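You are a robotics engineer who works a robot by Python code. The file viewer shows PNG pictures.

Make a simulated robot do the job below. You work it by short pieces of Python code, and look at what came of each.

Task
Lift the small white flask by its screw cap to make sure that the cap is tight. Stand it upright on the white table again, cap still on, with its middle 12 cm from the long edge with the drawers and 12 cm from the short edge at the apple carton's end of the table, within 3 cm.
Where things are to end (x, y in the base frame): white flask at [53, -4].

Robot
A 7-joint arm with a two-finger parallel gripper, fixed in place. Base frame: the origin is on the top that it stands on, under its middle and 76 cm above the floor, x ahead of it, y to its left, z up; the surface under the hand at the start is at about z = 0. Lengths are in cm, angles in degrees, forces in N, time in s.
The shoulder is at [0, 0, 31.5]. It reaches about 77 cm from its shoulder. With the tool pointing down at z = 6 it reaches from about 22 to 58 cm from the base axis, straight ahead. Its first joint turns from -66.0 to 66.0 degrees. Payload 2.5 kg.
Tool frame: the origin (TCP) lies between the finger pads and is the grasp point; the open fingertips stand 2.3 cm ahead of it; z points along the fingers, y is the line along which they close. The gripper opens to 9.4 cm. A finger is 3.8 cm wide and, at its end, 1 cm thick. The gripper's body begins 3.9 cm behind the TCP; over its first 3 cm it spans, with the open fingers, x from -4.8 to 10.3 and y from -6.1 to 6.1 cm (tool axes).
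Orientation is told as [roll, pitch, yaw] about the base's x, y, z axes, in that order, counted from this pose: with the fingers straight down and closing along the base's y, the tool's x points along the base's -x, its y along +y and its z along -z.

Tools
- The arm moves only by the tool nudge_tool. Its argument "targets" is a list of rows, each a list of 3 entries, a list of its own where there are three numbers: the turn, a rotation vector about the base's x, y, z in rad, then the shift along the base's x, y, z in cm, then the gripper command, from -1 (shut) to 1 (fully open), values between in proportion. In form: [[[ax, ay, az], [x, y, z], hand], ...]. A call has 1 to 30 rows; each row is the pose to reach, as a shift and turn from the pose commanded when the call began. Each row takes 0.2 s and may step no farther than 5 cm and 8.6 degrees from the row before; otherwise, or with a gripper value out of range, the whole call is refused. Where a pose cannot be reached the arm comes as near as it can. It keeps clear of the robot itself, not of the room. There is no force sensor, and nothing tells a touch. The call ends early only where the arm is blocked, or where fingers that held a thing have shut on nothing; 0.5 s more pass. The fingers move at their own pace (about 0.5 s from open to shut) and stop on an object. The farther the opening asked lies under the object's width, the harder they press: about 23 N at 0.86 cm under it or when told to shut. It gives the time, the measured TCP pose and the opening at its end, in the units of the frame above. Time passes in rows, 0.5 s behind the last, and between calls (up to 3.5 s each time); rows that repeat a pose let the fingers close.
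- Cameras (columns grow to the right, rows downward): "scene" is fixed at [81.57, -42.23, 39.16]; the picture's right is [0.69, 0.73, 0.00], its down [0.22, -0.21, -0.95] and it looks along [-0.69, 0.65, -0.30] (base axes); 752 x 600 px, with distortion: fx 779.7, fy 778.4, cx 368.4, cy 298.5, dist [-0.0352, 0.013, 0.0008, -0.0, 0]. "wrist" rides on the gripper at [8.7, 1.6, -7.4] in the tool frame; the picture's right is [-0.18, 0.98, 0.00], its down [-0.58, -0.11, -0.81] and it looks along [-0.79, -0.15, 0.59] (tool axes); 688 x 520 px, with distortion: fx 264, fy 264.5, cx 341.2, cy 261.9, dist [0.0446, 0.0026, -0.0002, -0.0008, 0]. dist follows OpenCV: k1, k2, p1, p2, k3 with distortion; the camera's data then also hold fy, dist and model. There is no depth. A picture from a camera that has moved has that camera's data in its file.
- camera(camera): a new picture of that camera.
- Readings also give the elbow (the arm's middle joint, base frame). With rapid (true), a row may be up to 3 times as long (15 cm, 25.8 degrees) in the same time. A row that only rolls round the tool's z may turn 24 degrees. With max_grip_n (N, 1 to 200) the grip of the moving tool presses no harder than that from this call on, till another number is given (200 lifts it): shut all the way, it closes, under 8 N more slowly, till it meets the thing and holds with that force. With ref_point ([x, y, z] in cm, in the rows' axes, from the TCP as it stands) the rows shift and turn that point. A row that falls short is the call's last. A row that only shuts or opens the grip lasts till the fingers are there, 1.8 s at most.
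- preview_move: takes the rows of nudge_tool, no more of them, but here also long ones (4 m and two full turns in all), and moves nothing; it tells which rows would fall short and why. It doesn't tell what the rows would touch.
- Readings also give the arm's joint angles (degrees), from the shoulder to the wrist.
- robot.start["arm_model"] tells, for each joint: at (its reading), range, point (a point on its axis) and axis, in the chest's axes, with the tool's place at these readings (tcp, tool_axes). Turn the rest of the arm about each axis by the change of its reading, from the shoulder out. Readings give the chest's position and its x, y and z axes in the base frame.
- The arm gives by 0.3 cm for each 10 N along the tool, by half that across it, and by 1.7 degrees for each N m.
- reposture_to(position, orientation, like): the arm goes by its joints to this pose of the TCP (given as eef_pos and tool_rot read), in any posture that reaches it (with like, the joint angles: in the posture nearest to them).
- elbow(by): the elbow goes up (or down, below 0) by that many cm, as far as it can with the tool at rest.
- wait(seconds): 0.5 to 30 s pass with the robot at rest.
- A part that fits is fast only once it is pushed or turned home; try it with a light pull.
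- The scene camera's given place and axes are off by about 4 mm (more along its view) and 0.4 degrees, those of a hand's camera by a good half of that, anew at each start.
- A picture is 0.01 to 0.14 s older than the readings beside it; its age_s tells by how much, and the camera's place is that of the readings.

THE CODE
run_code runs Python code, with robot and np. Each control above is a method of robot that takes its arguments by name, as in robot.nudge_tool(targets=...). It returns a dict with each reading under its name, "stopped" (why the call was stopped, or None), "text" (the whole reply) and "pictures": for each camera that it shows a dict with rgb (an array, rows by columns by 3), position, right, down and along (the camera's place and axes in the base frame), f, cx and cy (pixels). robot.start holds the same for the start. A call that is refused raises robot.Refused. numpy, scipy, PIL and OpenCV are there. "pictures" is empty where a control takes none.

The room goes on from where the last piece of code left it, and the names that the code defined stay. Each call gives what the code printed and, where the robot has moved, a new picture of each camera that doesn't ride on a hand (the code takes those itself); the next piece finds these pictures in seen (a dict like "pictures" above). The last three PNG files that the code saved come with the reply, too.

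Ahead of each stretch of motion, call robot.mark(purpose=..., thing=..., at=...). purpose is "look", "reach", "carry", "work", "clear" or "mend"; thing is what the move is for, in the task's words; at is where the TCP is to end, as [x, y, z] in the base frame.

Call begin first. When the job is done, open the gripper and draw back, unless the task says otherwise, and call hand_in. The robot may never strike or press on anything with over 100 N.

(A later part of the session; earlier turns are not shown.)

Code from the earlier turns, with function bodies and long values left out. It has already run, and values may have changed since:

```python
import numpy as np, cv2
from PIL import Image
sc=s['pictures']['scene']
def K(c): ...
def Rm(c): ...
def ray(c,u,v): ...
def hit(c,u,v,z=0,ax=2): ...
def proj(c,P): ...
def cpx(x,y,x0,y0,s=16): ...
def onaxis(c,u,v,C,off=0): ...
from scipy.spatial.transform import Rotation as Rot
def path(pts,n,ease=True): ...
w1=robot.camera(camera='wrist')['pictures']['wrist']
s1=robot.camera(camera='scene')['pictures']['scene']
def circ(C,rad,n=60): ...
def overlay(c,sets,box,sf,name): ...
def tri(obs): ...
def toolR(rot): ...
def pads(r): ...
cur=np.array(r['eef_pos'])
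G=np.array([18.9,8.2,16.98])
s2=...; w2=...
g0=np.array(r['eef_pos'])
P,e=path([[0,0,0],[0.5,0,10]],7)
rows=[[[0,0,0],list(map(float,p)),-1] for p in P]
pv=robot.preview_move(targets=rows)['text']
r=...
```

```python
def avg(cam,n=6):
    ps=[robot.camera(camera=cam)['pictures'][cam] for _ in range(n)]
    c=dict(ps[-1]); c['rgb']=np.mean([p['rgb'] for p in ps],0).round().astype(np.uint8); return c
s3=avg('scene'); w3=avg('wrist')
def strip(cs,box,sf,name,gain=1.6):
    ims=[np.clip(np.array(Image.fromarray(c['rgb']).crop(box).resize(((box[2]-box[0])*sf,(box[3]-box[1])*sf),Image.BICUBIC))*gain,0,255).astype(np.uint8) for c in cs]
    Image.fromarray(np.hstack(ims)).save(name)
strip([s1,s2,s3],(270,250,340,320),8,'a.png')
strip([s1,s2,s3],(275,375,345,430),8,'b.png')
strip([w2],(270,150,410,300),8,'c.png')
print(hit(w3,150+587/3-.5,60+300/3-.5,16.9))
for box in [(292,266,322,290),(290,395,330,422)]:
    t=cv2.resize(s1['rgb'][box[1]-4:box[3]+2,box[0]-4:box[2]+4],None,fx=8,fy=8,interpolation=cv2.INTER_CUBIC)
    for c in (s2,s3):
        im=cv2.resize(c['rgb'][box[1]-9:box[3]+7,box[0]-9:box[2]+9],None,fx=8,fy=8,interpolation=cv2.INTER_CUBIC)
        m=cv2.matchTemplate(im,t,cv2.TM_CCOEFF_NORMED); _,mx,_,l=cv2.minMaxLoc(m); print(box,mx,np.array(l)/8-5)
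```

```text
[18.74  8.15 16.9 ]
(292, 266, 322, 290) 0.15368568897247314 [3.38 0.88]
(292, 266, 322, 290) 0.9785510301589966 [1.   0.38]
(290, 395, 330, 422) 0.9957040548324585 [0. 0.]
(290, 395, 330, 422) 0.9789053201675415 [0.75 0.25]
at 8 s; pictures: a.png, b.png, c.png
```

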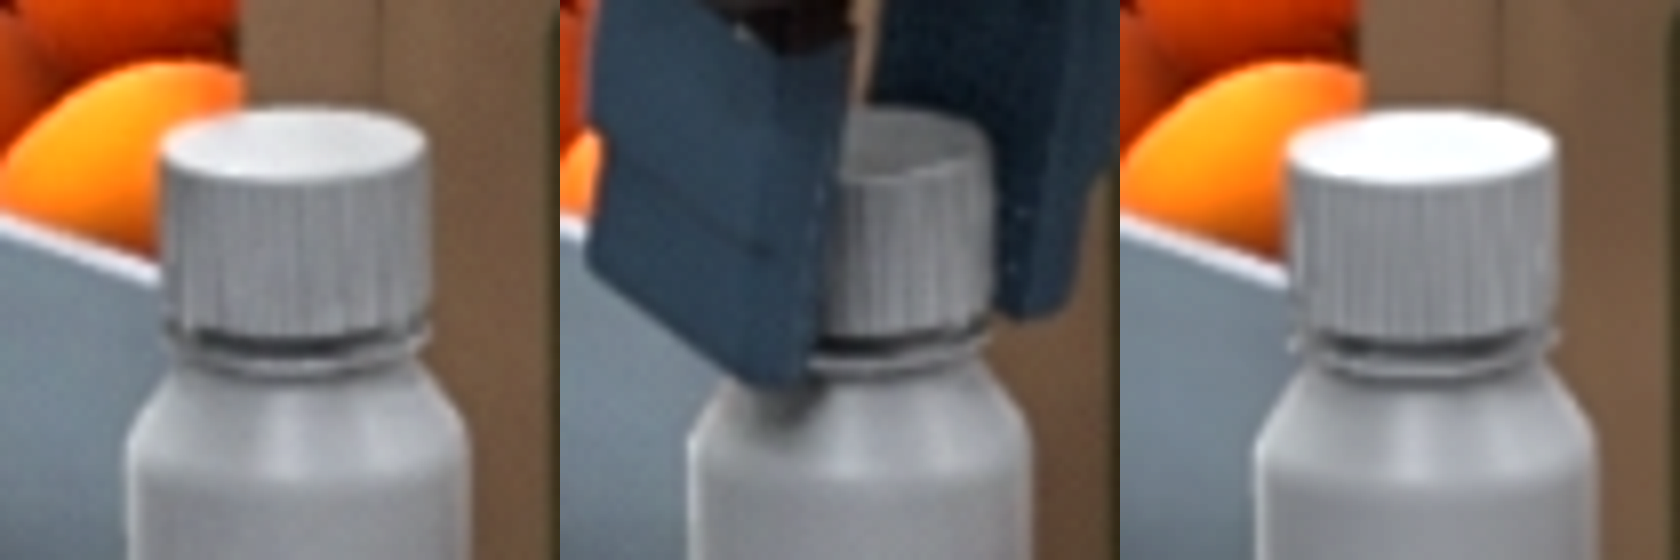

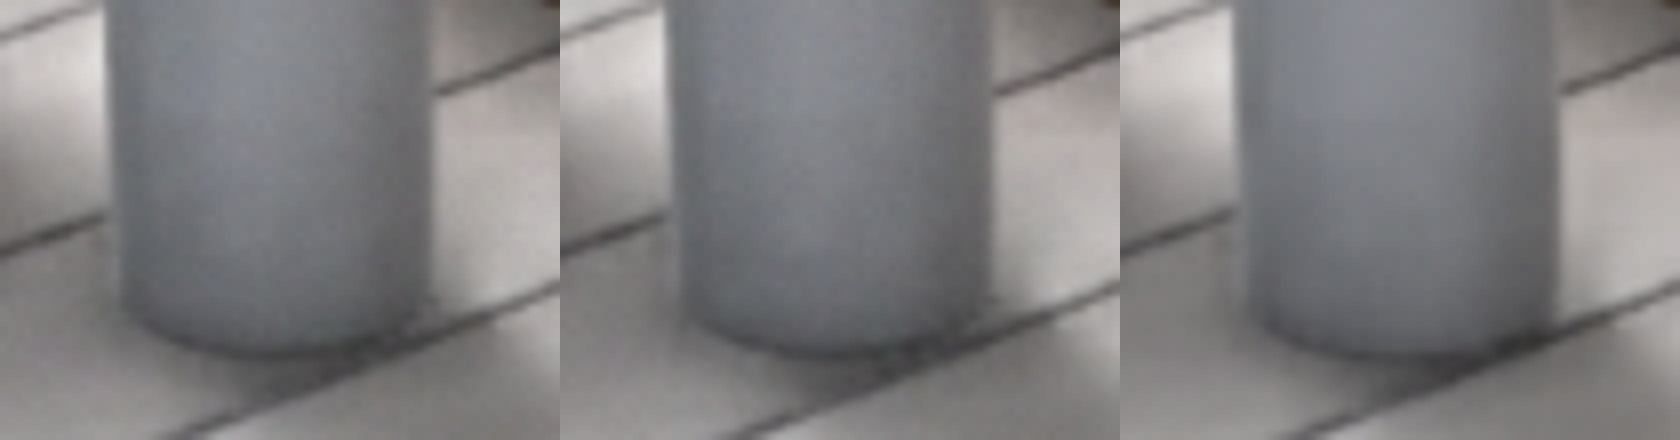

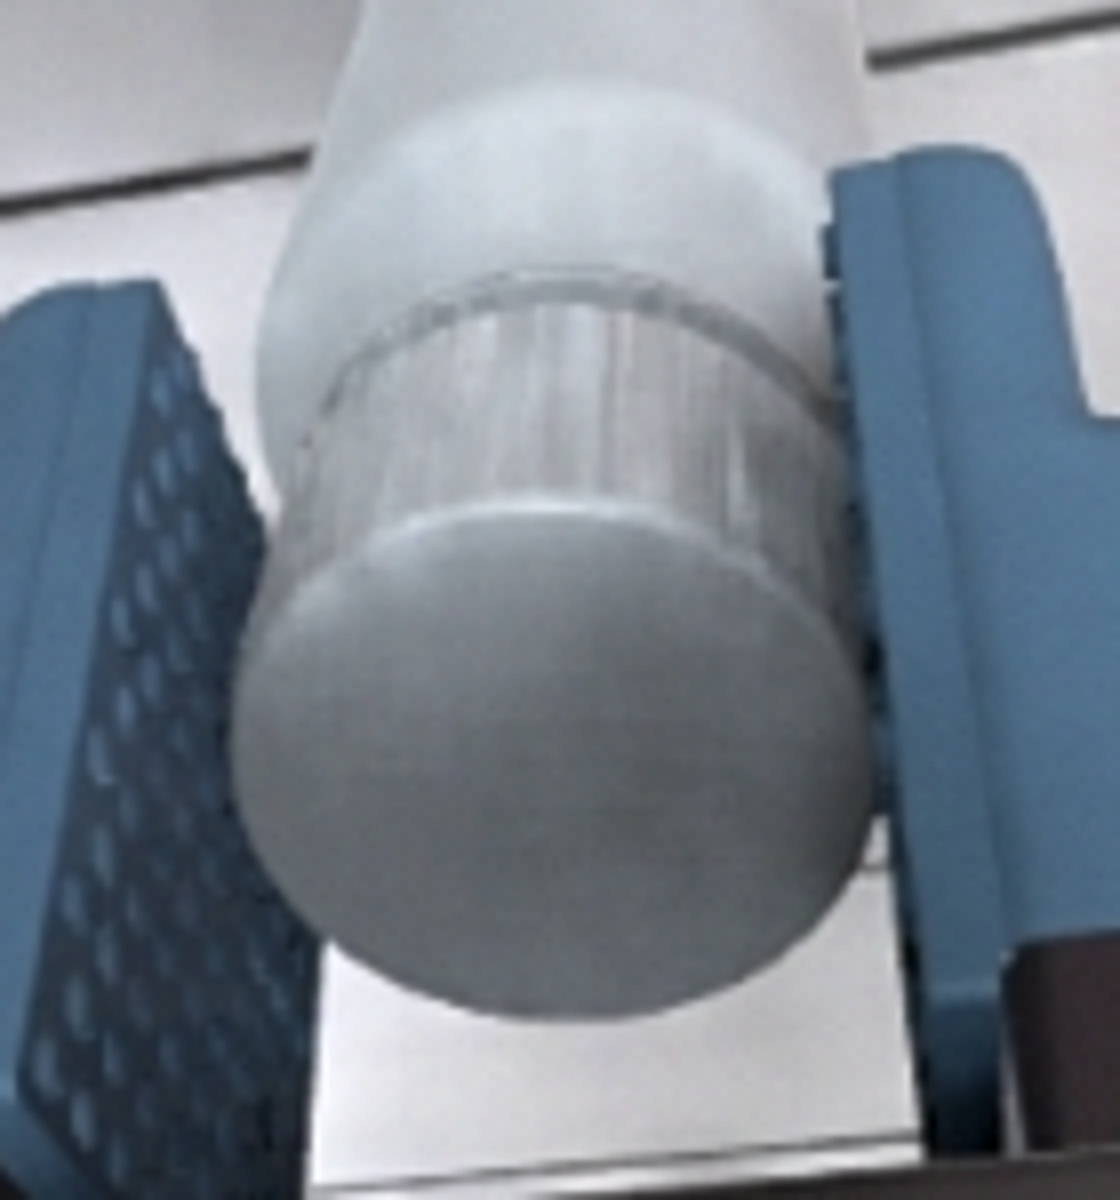

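```python
cur=np.array(r['eef_pos']); G=np.array([19.05,8.2,16.9])
P,e=path([cur,G],9)
hs=[0.5]*7+[0.3,0.1]
rows=[[[0,0,0],list(map(float,p-cur)),h] for p,h in zip(P,hs)]
rows+=[[[0,0,0],list(map(float,G-cur)),0.1],[[0,0,0],list(map(float,G-cur)),-1]]
pv=robot.preview_move(targets=rows)['text'];print(pv)
if 'every row' in pv:
    robot.mark(purpose='mend',thing='screw cap of the small white flask, gripped anew after the slip',at=G.tolist())
    r=robot.nudge_tool(targets=rows,max_grip_n=200); print(r['text'])
    w4=robot.camera(camera='wrist')['pictures']['wrist']; s4=robot.camera(camera='scene')['pictures']['scene']
    g0=np.array(r['eef_pos']); rg=r
    if r['stopped'] is None and 3.1<r['gripper_width']<3.8:
        robot.mark(purpose='carry',thing='small white flask, lifted by its screw cap',at=(g0+[0,0,1.0]).tolist())
        r=robot.nudge_tool(targets=[[[0,0,0],[0,0,z],-1] for z in (0.15,0.4,0.7,1.0)]); print(r['text'])
        w5=robot.camera(camera='wrist')['pictures']['wrist']; s5=robot.camera(camera='scene')['pictures']['scene']
        strip([s4,s5],(265,240,345,430),6,'a.png')
        strip([w4,w5],(270,90,410,300),5,'c.png')
```

```text
every row is in reach
t: 10.7
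eef_pos: [19.14, 8.15, 16.9]
tool_rot: [-0.2, 13.9, -0.3]
gripper_width: 3.49
joint angles: [-25.1, 14.4, -6.0, 141.9, 9.7, 37.3, 10.9]
elbow: [9.24, 3.97, 59.94]
joints allow a turn about the tool's z of: [180.0, -260.0]
chest position: [0.02, -0.02, 31.56]
chest axes: [[1.0, 0.0, 0.0], [0.0, 1.0, 0.0], [0.0, 0.0, 1.0]]
t: 11.8
eef_pos: [19.13, 8.2, 17.99]
tool_rot: [-0.2, 13.9, -0.2]
gripper_width: 3.49
joint angles: [-25.4, 12.2, -6.2, 141.8, 8.9, 39.6, 11.8]
elbow: [8.36, 3.58, 60.15]
joints allow a turn about the tool's z of: [170.0, -260.0]
chest position: [0.02, -0.02, 31.56]
chest axes: [[1.0, 0.0, 0.0], [0.0, 1.0, 0.0], [0.0, 0.0, 1.0]]
at 12 s; pictures: scene, a.png, c.png
```

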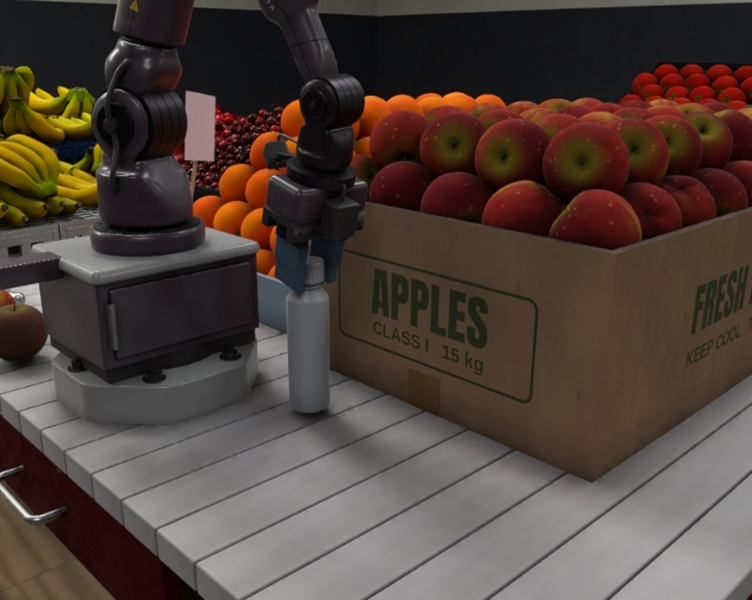

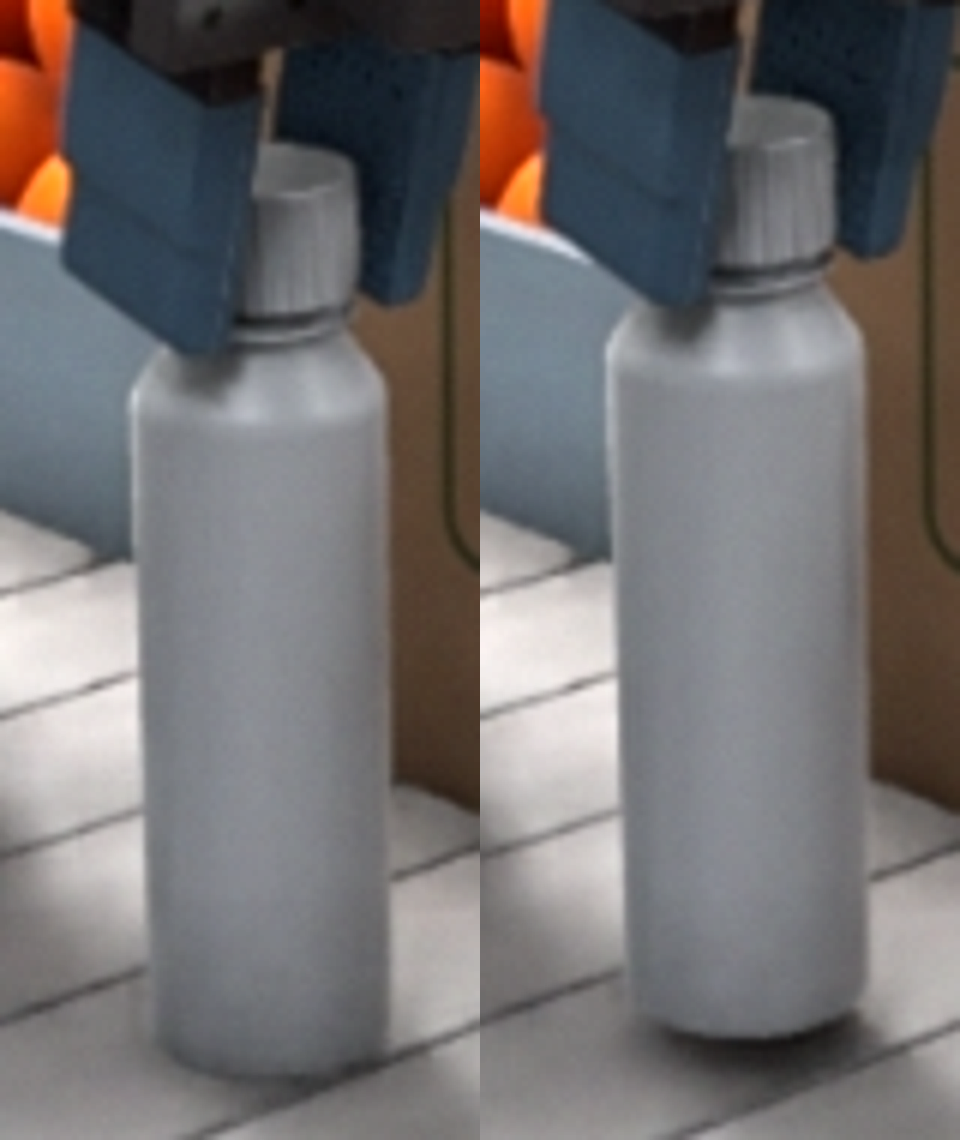

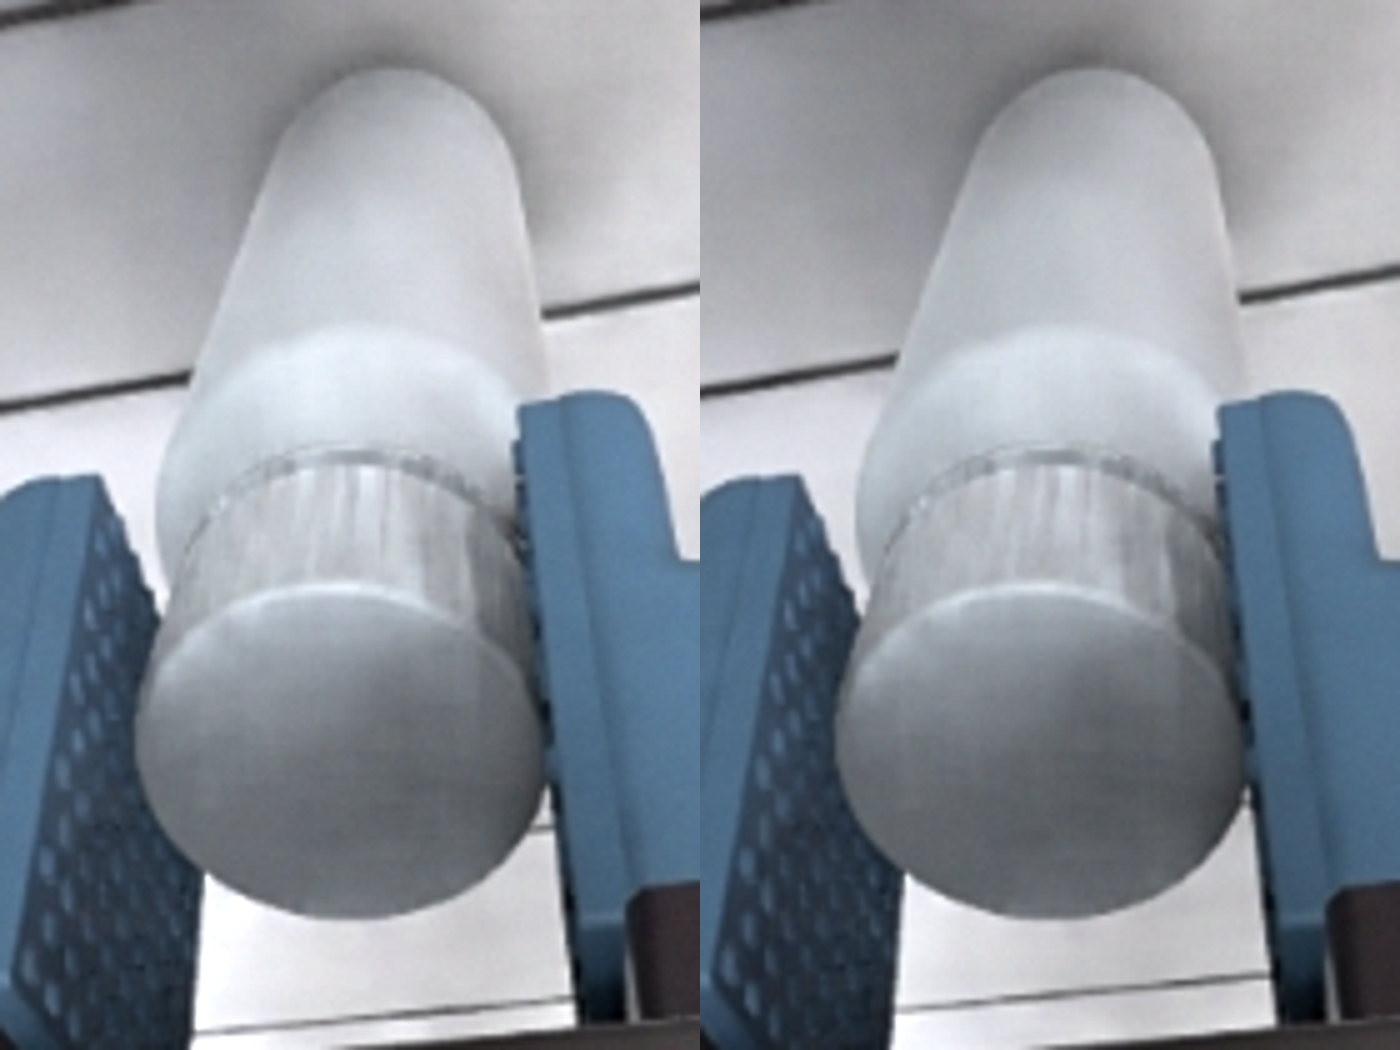

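```python
P,e=path([[0,0,0],[0.3,0,5.5]],9)
rows=[[[0,0,0],list(map(float,p)),-1] for p in P]
robot.mark(purpose='carry',thing='small white flask, lifted by its screw cap',at=(np.array(r['eef_pos'])+P[-1]).tolist())
r=robot.nudge_tool(targets=rows); print(r['text'])
w6=robot.camera(camera='wrist')['pictures']['wrist']; s6=robot.camera(camera='scene')['pictures']['scene']
strip([s4,s6],(255,180,355,430),4,'a.png')
strip([w4,w6],(270,90,410,300),5,'c.png')
```

```text
t: 13.9
eef_pos: [19.27, 8.11, 23.4]
tool_rot: [-0.2, 13.9, -0.2]
gripper_width: 3.49
joint angles: [-25.8, 1.8, -6.5, 138.8, 5.8, 52.8, 15.4]
elbow: [3.46, 1.21, 61.53]
joints allow a turn about the tool's z of: [150.0, -180.0]
chest position: [0.02, -0.02, 31.56]
chest axes: [[1.0, 0.0, 0.0], [0.0, 1.0, 0.0], [0.0, 0.0, 1.0]]
at 14 s; pictures: scene, a.png, c.png
```

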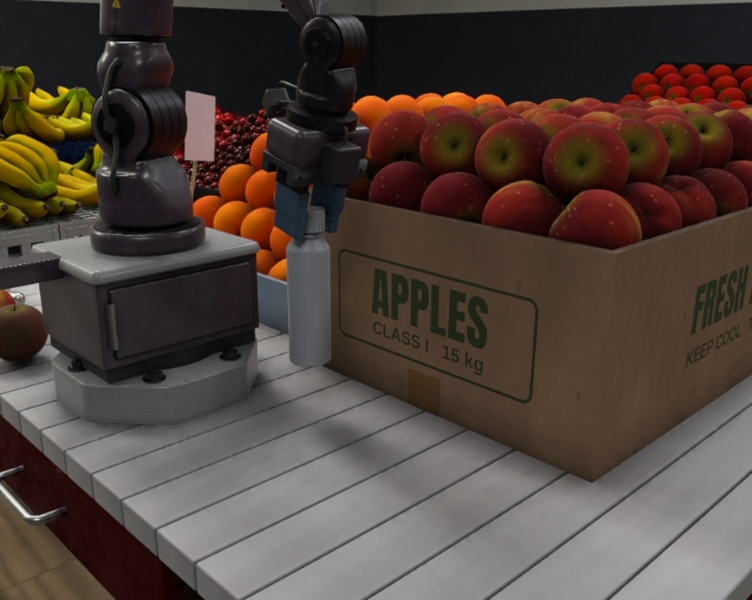

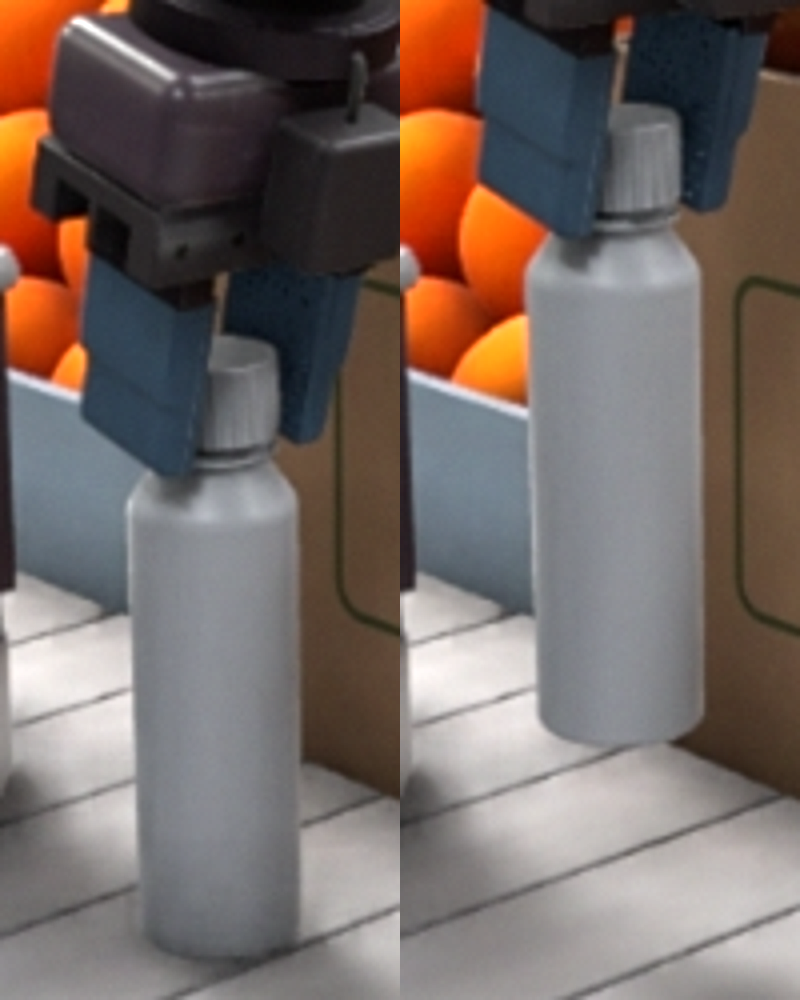

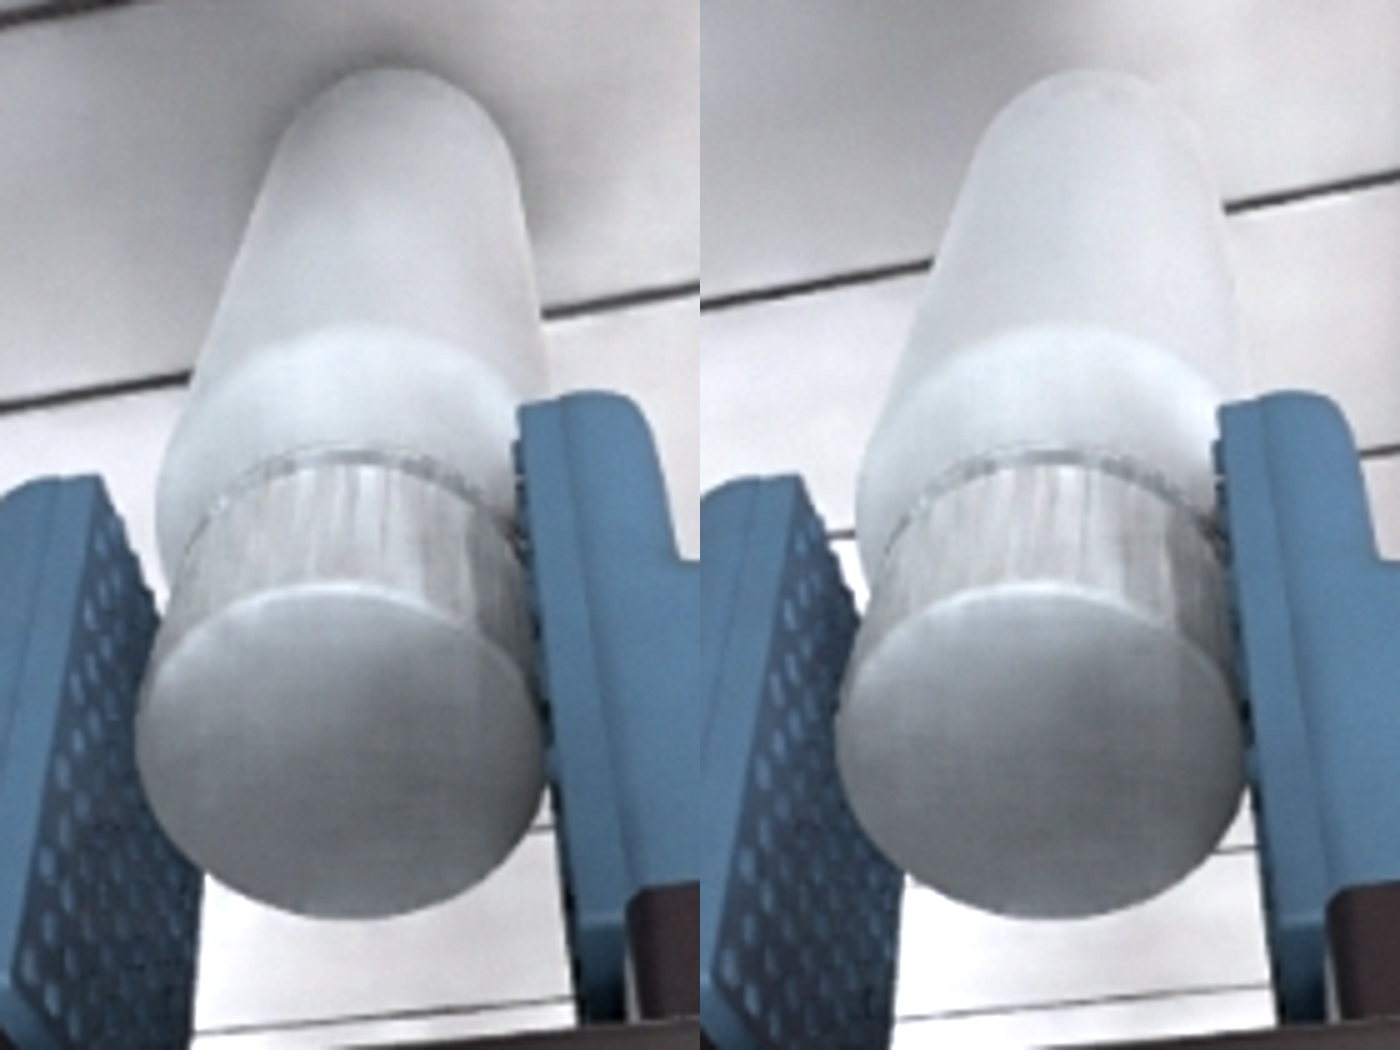

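```python
cur=np.array(r['eef_pos']); T=np.array([53.25,-4.0,16.88])
P,e=path([cur,(33,3.2,23.2),(47,-1.8,21.6),(52.4,-3.7,19.6),(53.25,-4,17.9)],20)
P=np.vstack([P[:-1],[(53.25,-4,17.8),(53.25,-4,17.3),T]])
print(P[-7:])
rows=[[[0,0,0],list(map(float,p-cur)),-1] for p in P]
pv=robot.preview_move(targets=rows)['text'];print(pv)
if 'every row' in pv:
    robot.mark(purpose='carry',thing='small white flask',at=T.tolist())
    r=robot.nudge_tool(targets=rows); print(r['text'])
    w7=robot.camera(camera='wrist')['pictures']['wrist']; s7=robot.camera(camera='scene')['pictures']['scene']
    strip([w4,w7],(270,90,410,300),5,'c.png',1.3)
    overlay(w7,[circ([53,-4,0],2.2)],(0,0,688,520),2,'w1.png')
```

```text
[[50.2  -2.93 20.78]
 [51.61 -3.42 20.16]
 [52.6  -3.77 19.37]
 [53.04 -3.92 18.5 ]
 [53.25 -4.   17.8 ]
 [53.25 -4.   17.3 ]
 [53.25 -4.   16.88]]
every row is in reach
t: 18.6
eef_pos: [53.21, -3.96, 16.87]
tool_rot: [-0.2, 13.9, -0.3]
gripper_width: 3.49
joint angles: [-0.1, 65.9, -10.5, 44.9, 8.2, 83.6, -7.0]
elbow: [28.53, -0.5, 41.4]
joints allow a turn about the tool's z of: [190.0, -180.0]
chest position: [0.02, -0.02, 31.56]
chest axes: [[1.0, 0.0, 0.0], [0.0, 1.0, 0.0], [0.0, 0.0, 1.0]]
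at 19 s; pictures: scene, c.png, w1.png
```

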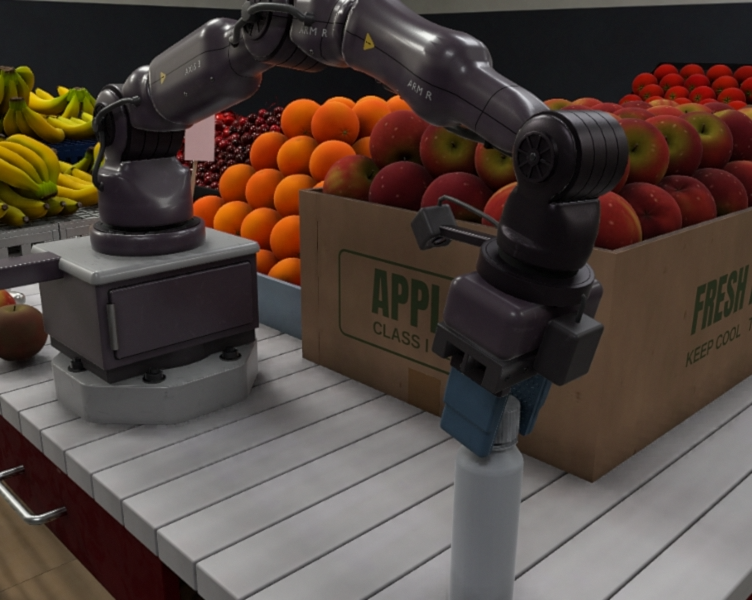

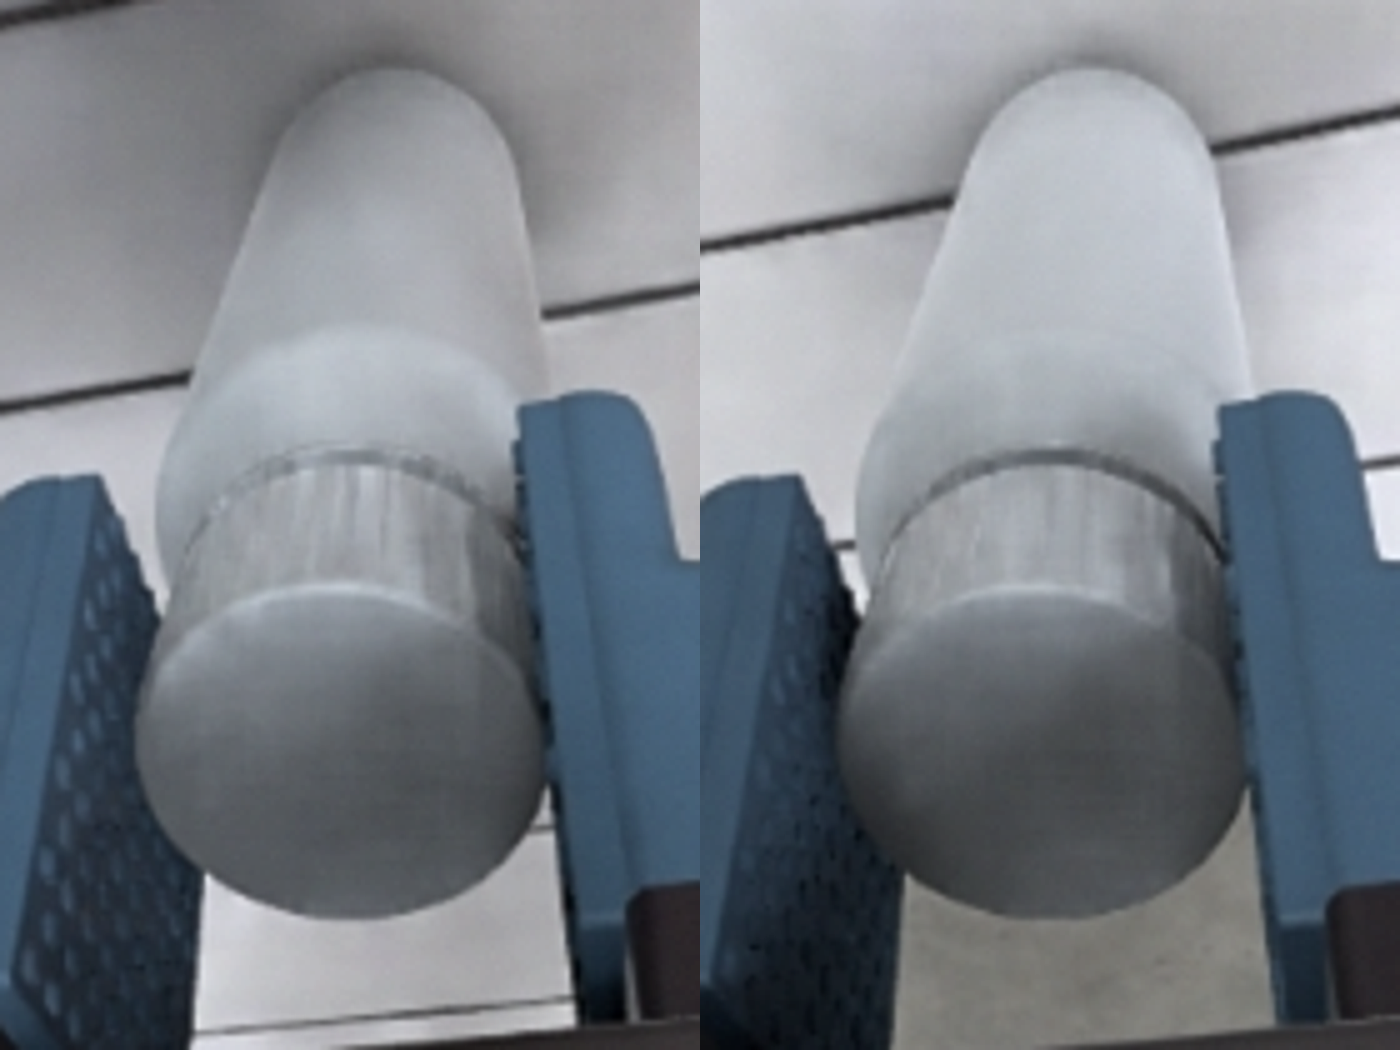

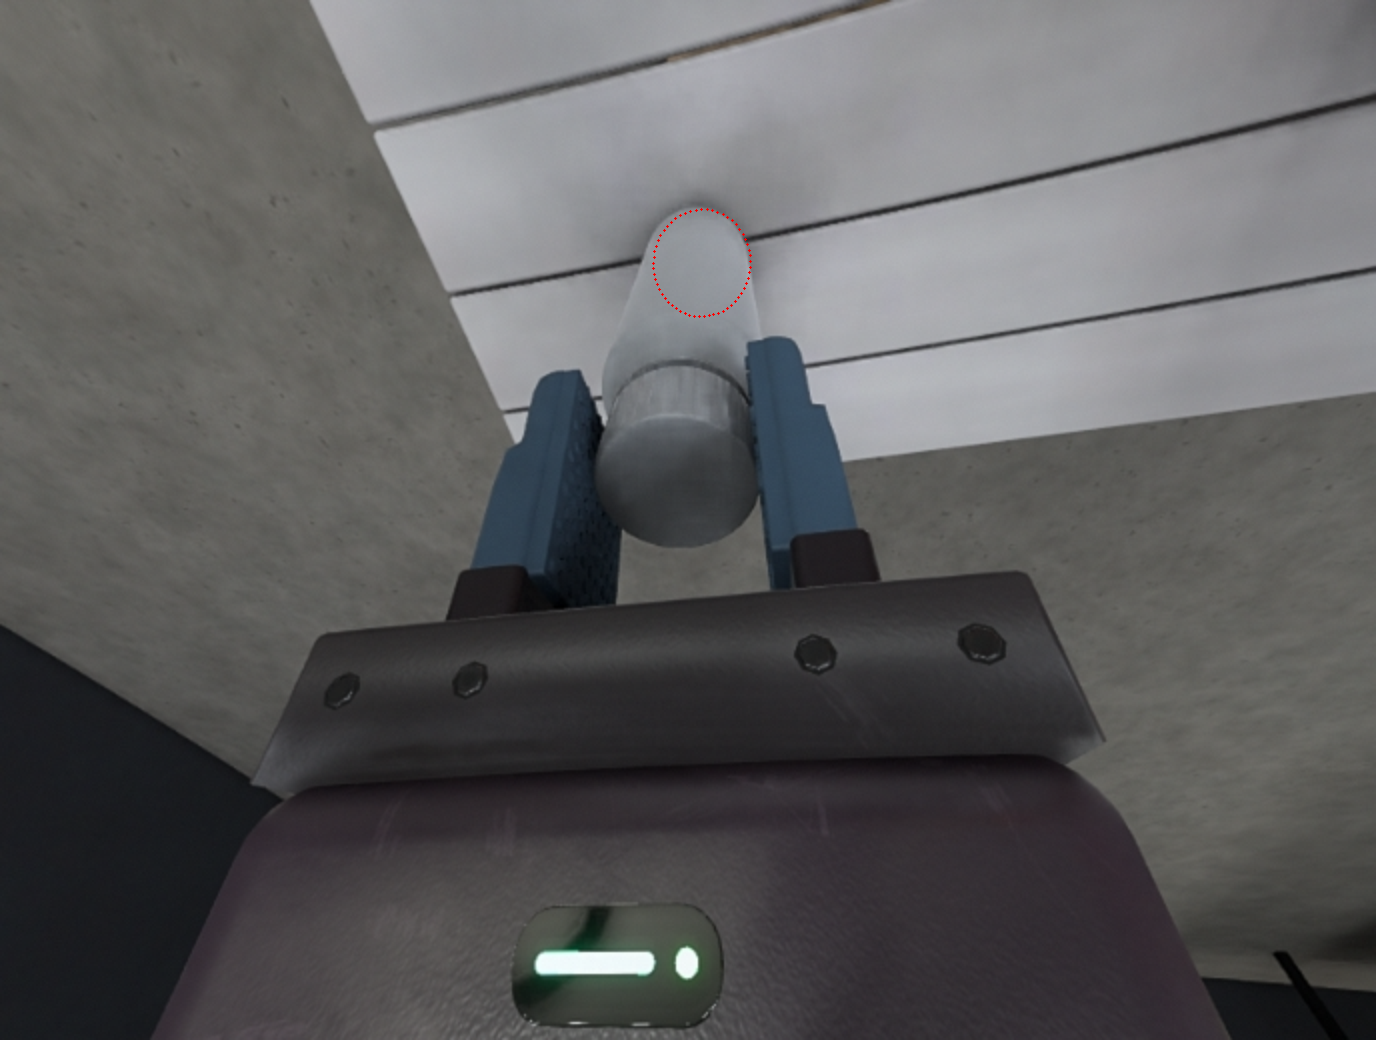

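```python
print('edges',hit(w7,451/2-.5,296/2-.5),hit(w7,375/2-.5,130/2-.5),hit(w7,850/2-.5,459/2-.5),hit(w7,1200/2-.5,415/2-.5))
cur=np.array(r['eef_pos'])
P,e=path([[0,0,0],[0,0,4.5],[-3,0,12]],7)
rows=[[[0,0,0],[0,0,0],1]]+[[[0,0,0],list(map(float,p)),1] for p in P]
pv=robot.preview_move(targets=rows)['text'];print(pv)
if 'every row' in pv:
    robot.mark(purpose='clear',thing='small white flask',at=(cur+P[-1]).tolist())
    r=robot.nudge_tool(targets=rows); print(r['text'])
    w8=robot.camera(camera='wrist')['pictures']['wrist']; s8=robot.camera(camera='scene')['pictures']['scene']
    overlay(w8,[circ([53,-4,0],2.2),circ([53,-4,16.9],1.75)],(0,0,688,520),2,'w1.png')
    overlay(s8,[circ([53,-4,0],2.2),circ([53,-4,16.9],1.75)],(380,300,600,600),3,'s1.png')
```

```text
edges [ 52.31 -16.05   0.  ] [ 46.08 -16.03   0.  ] [64.49  2.74  0.  ] [64.6 19.7 -0. ]
every row is in reach
t: 21.3
eef_pos: [50.12, -4.11, 28.78]
tool_rot: [-0.2, 13.9, -0.2]
gripper_width: 9.39
joint angles: [-0.8, 49.8, -11.1, 52.5, 6.5, 92.1, -7.8]
elbow: [24.93, 0.02, 48.82]
joints allow a turn about the tool's z of: [200.0, -180.0]
chest position: [0.02, -0.02, 31.56]
chest axes: [[1.0, 0.0, 0.0], [0.0, 1.0, 0.0], [0.0, 0.0, 1.0]]
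at 21 s; pictures: scene, w1.png, s1.png
```

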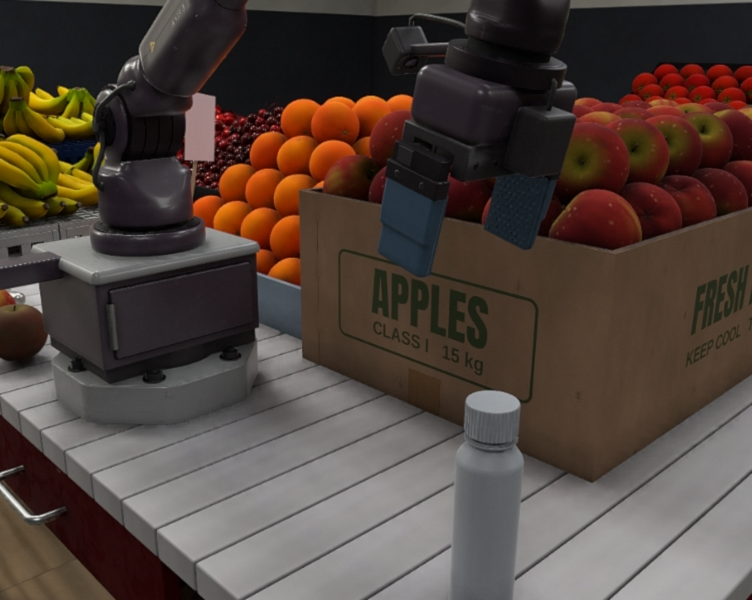

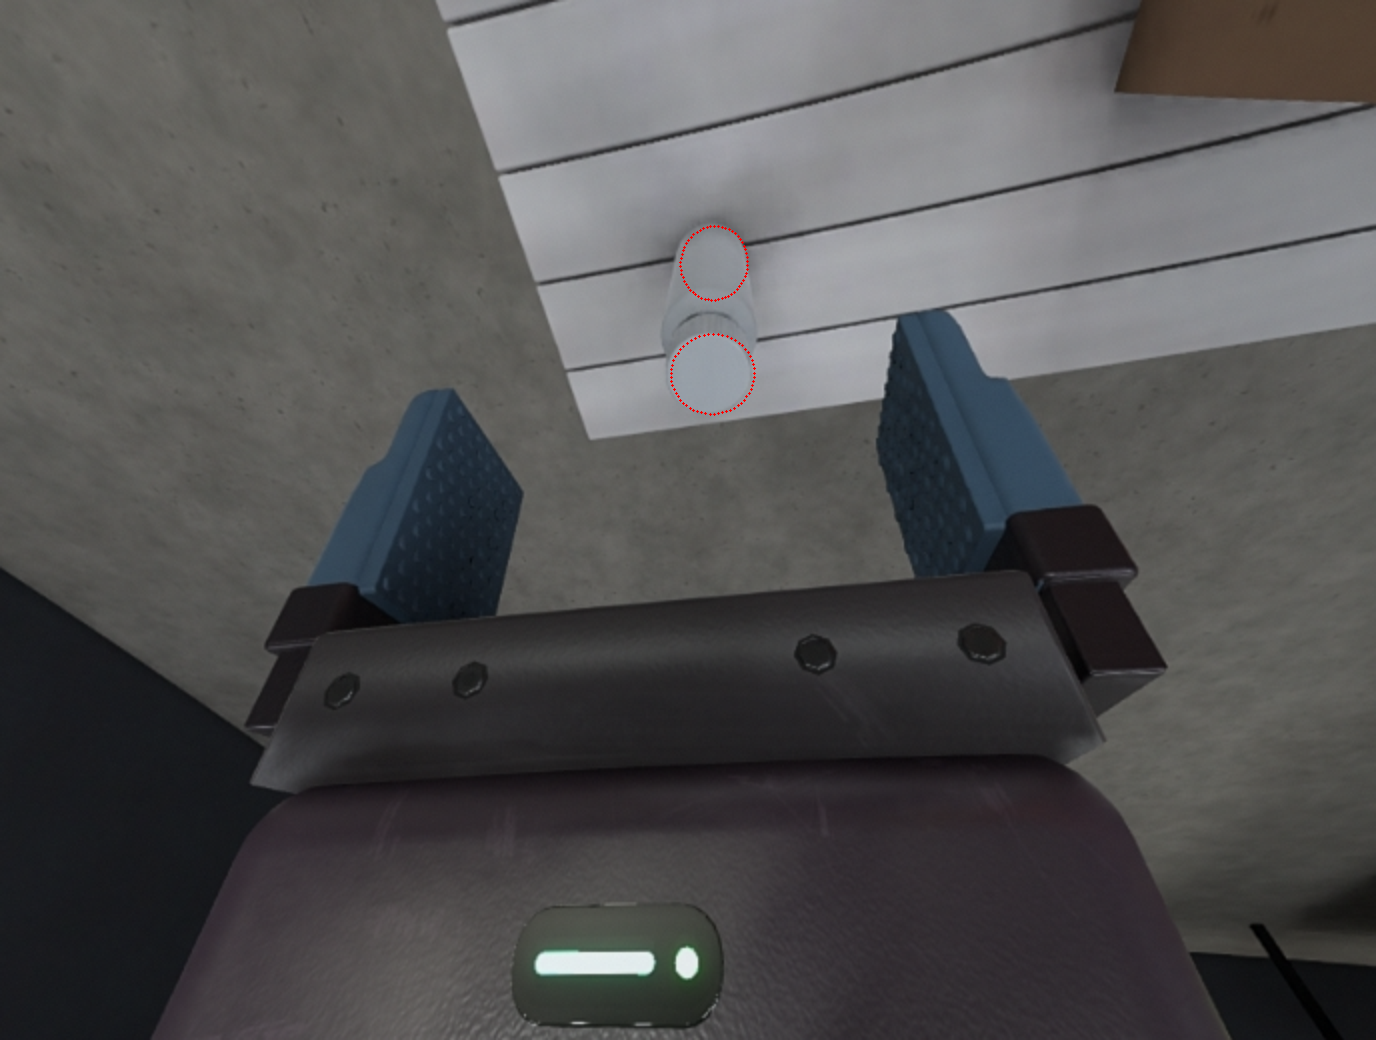

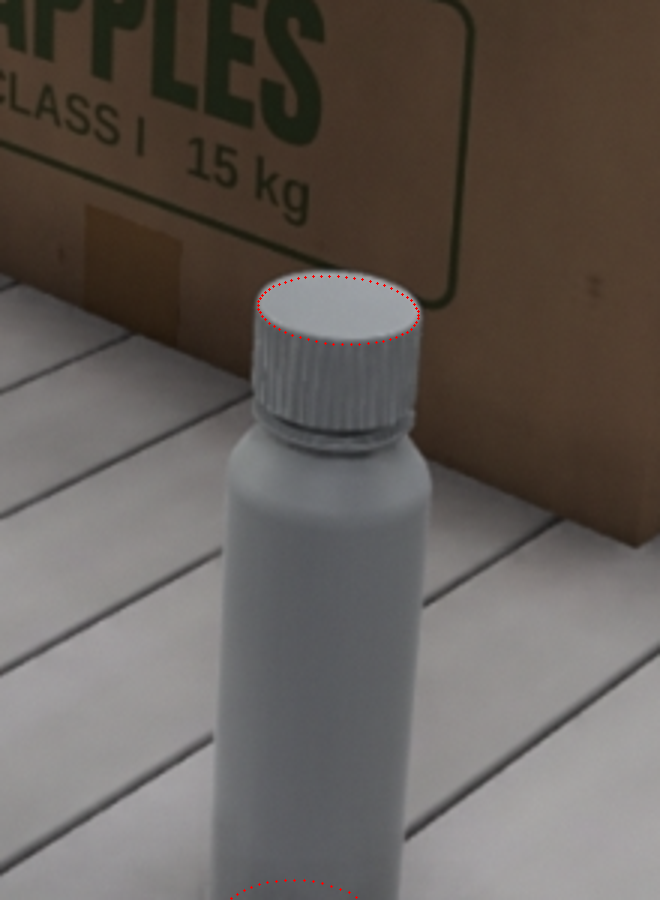

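Request:
hand_in()

```text
Handed in.
```

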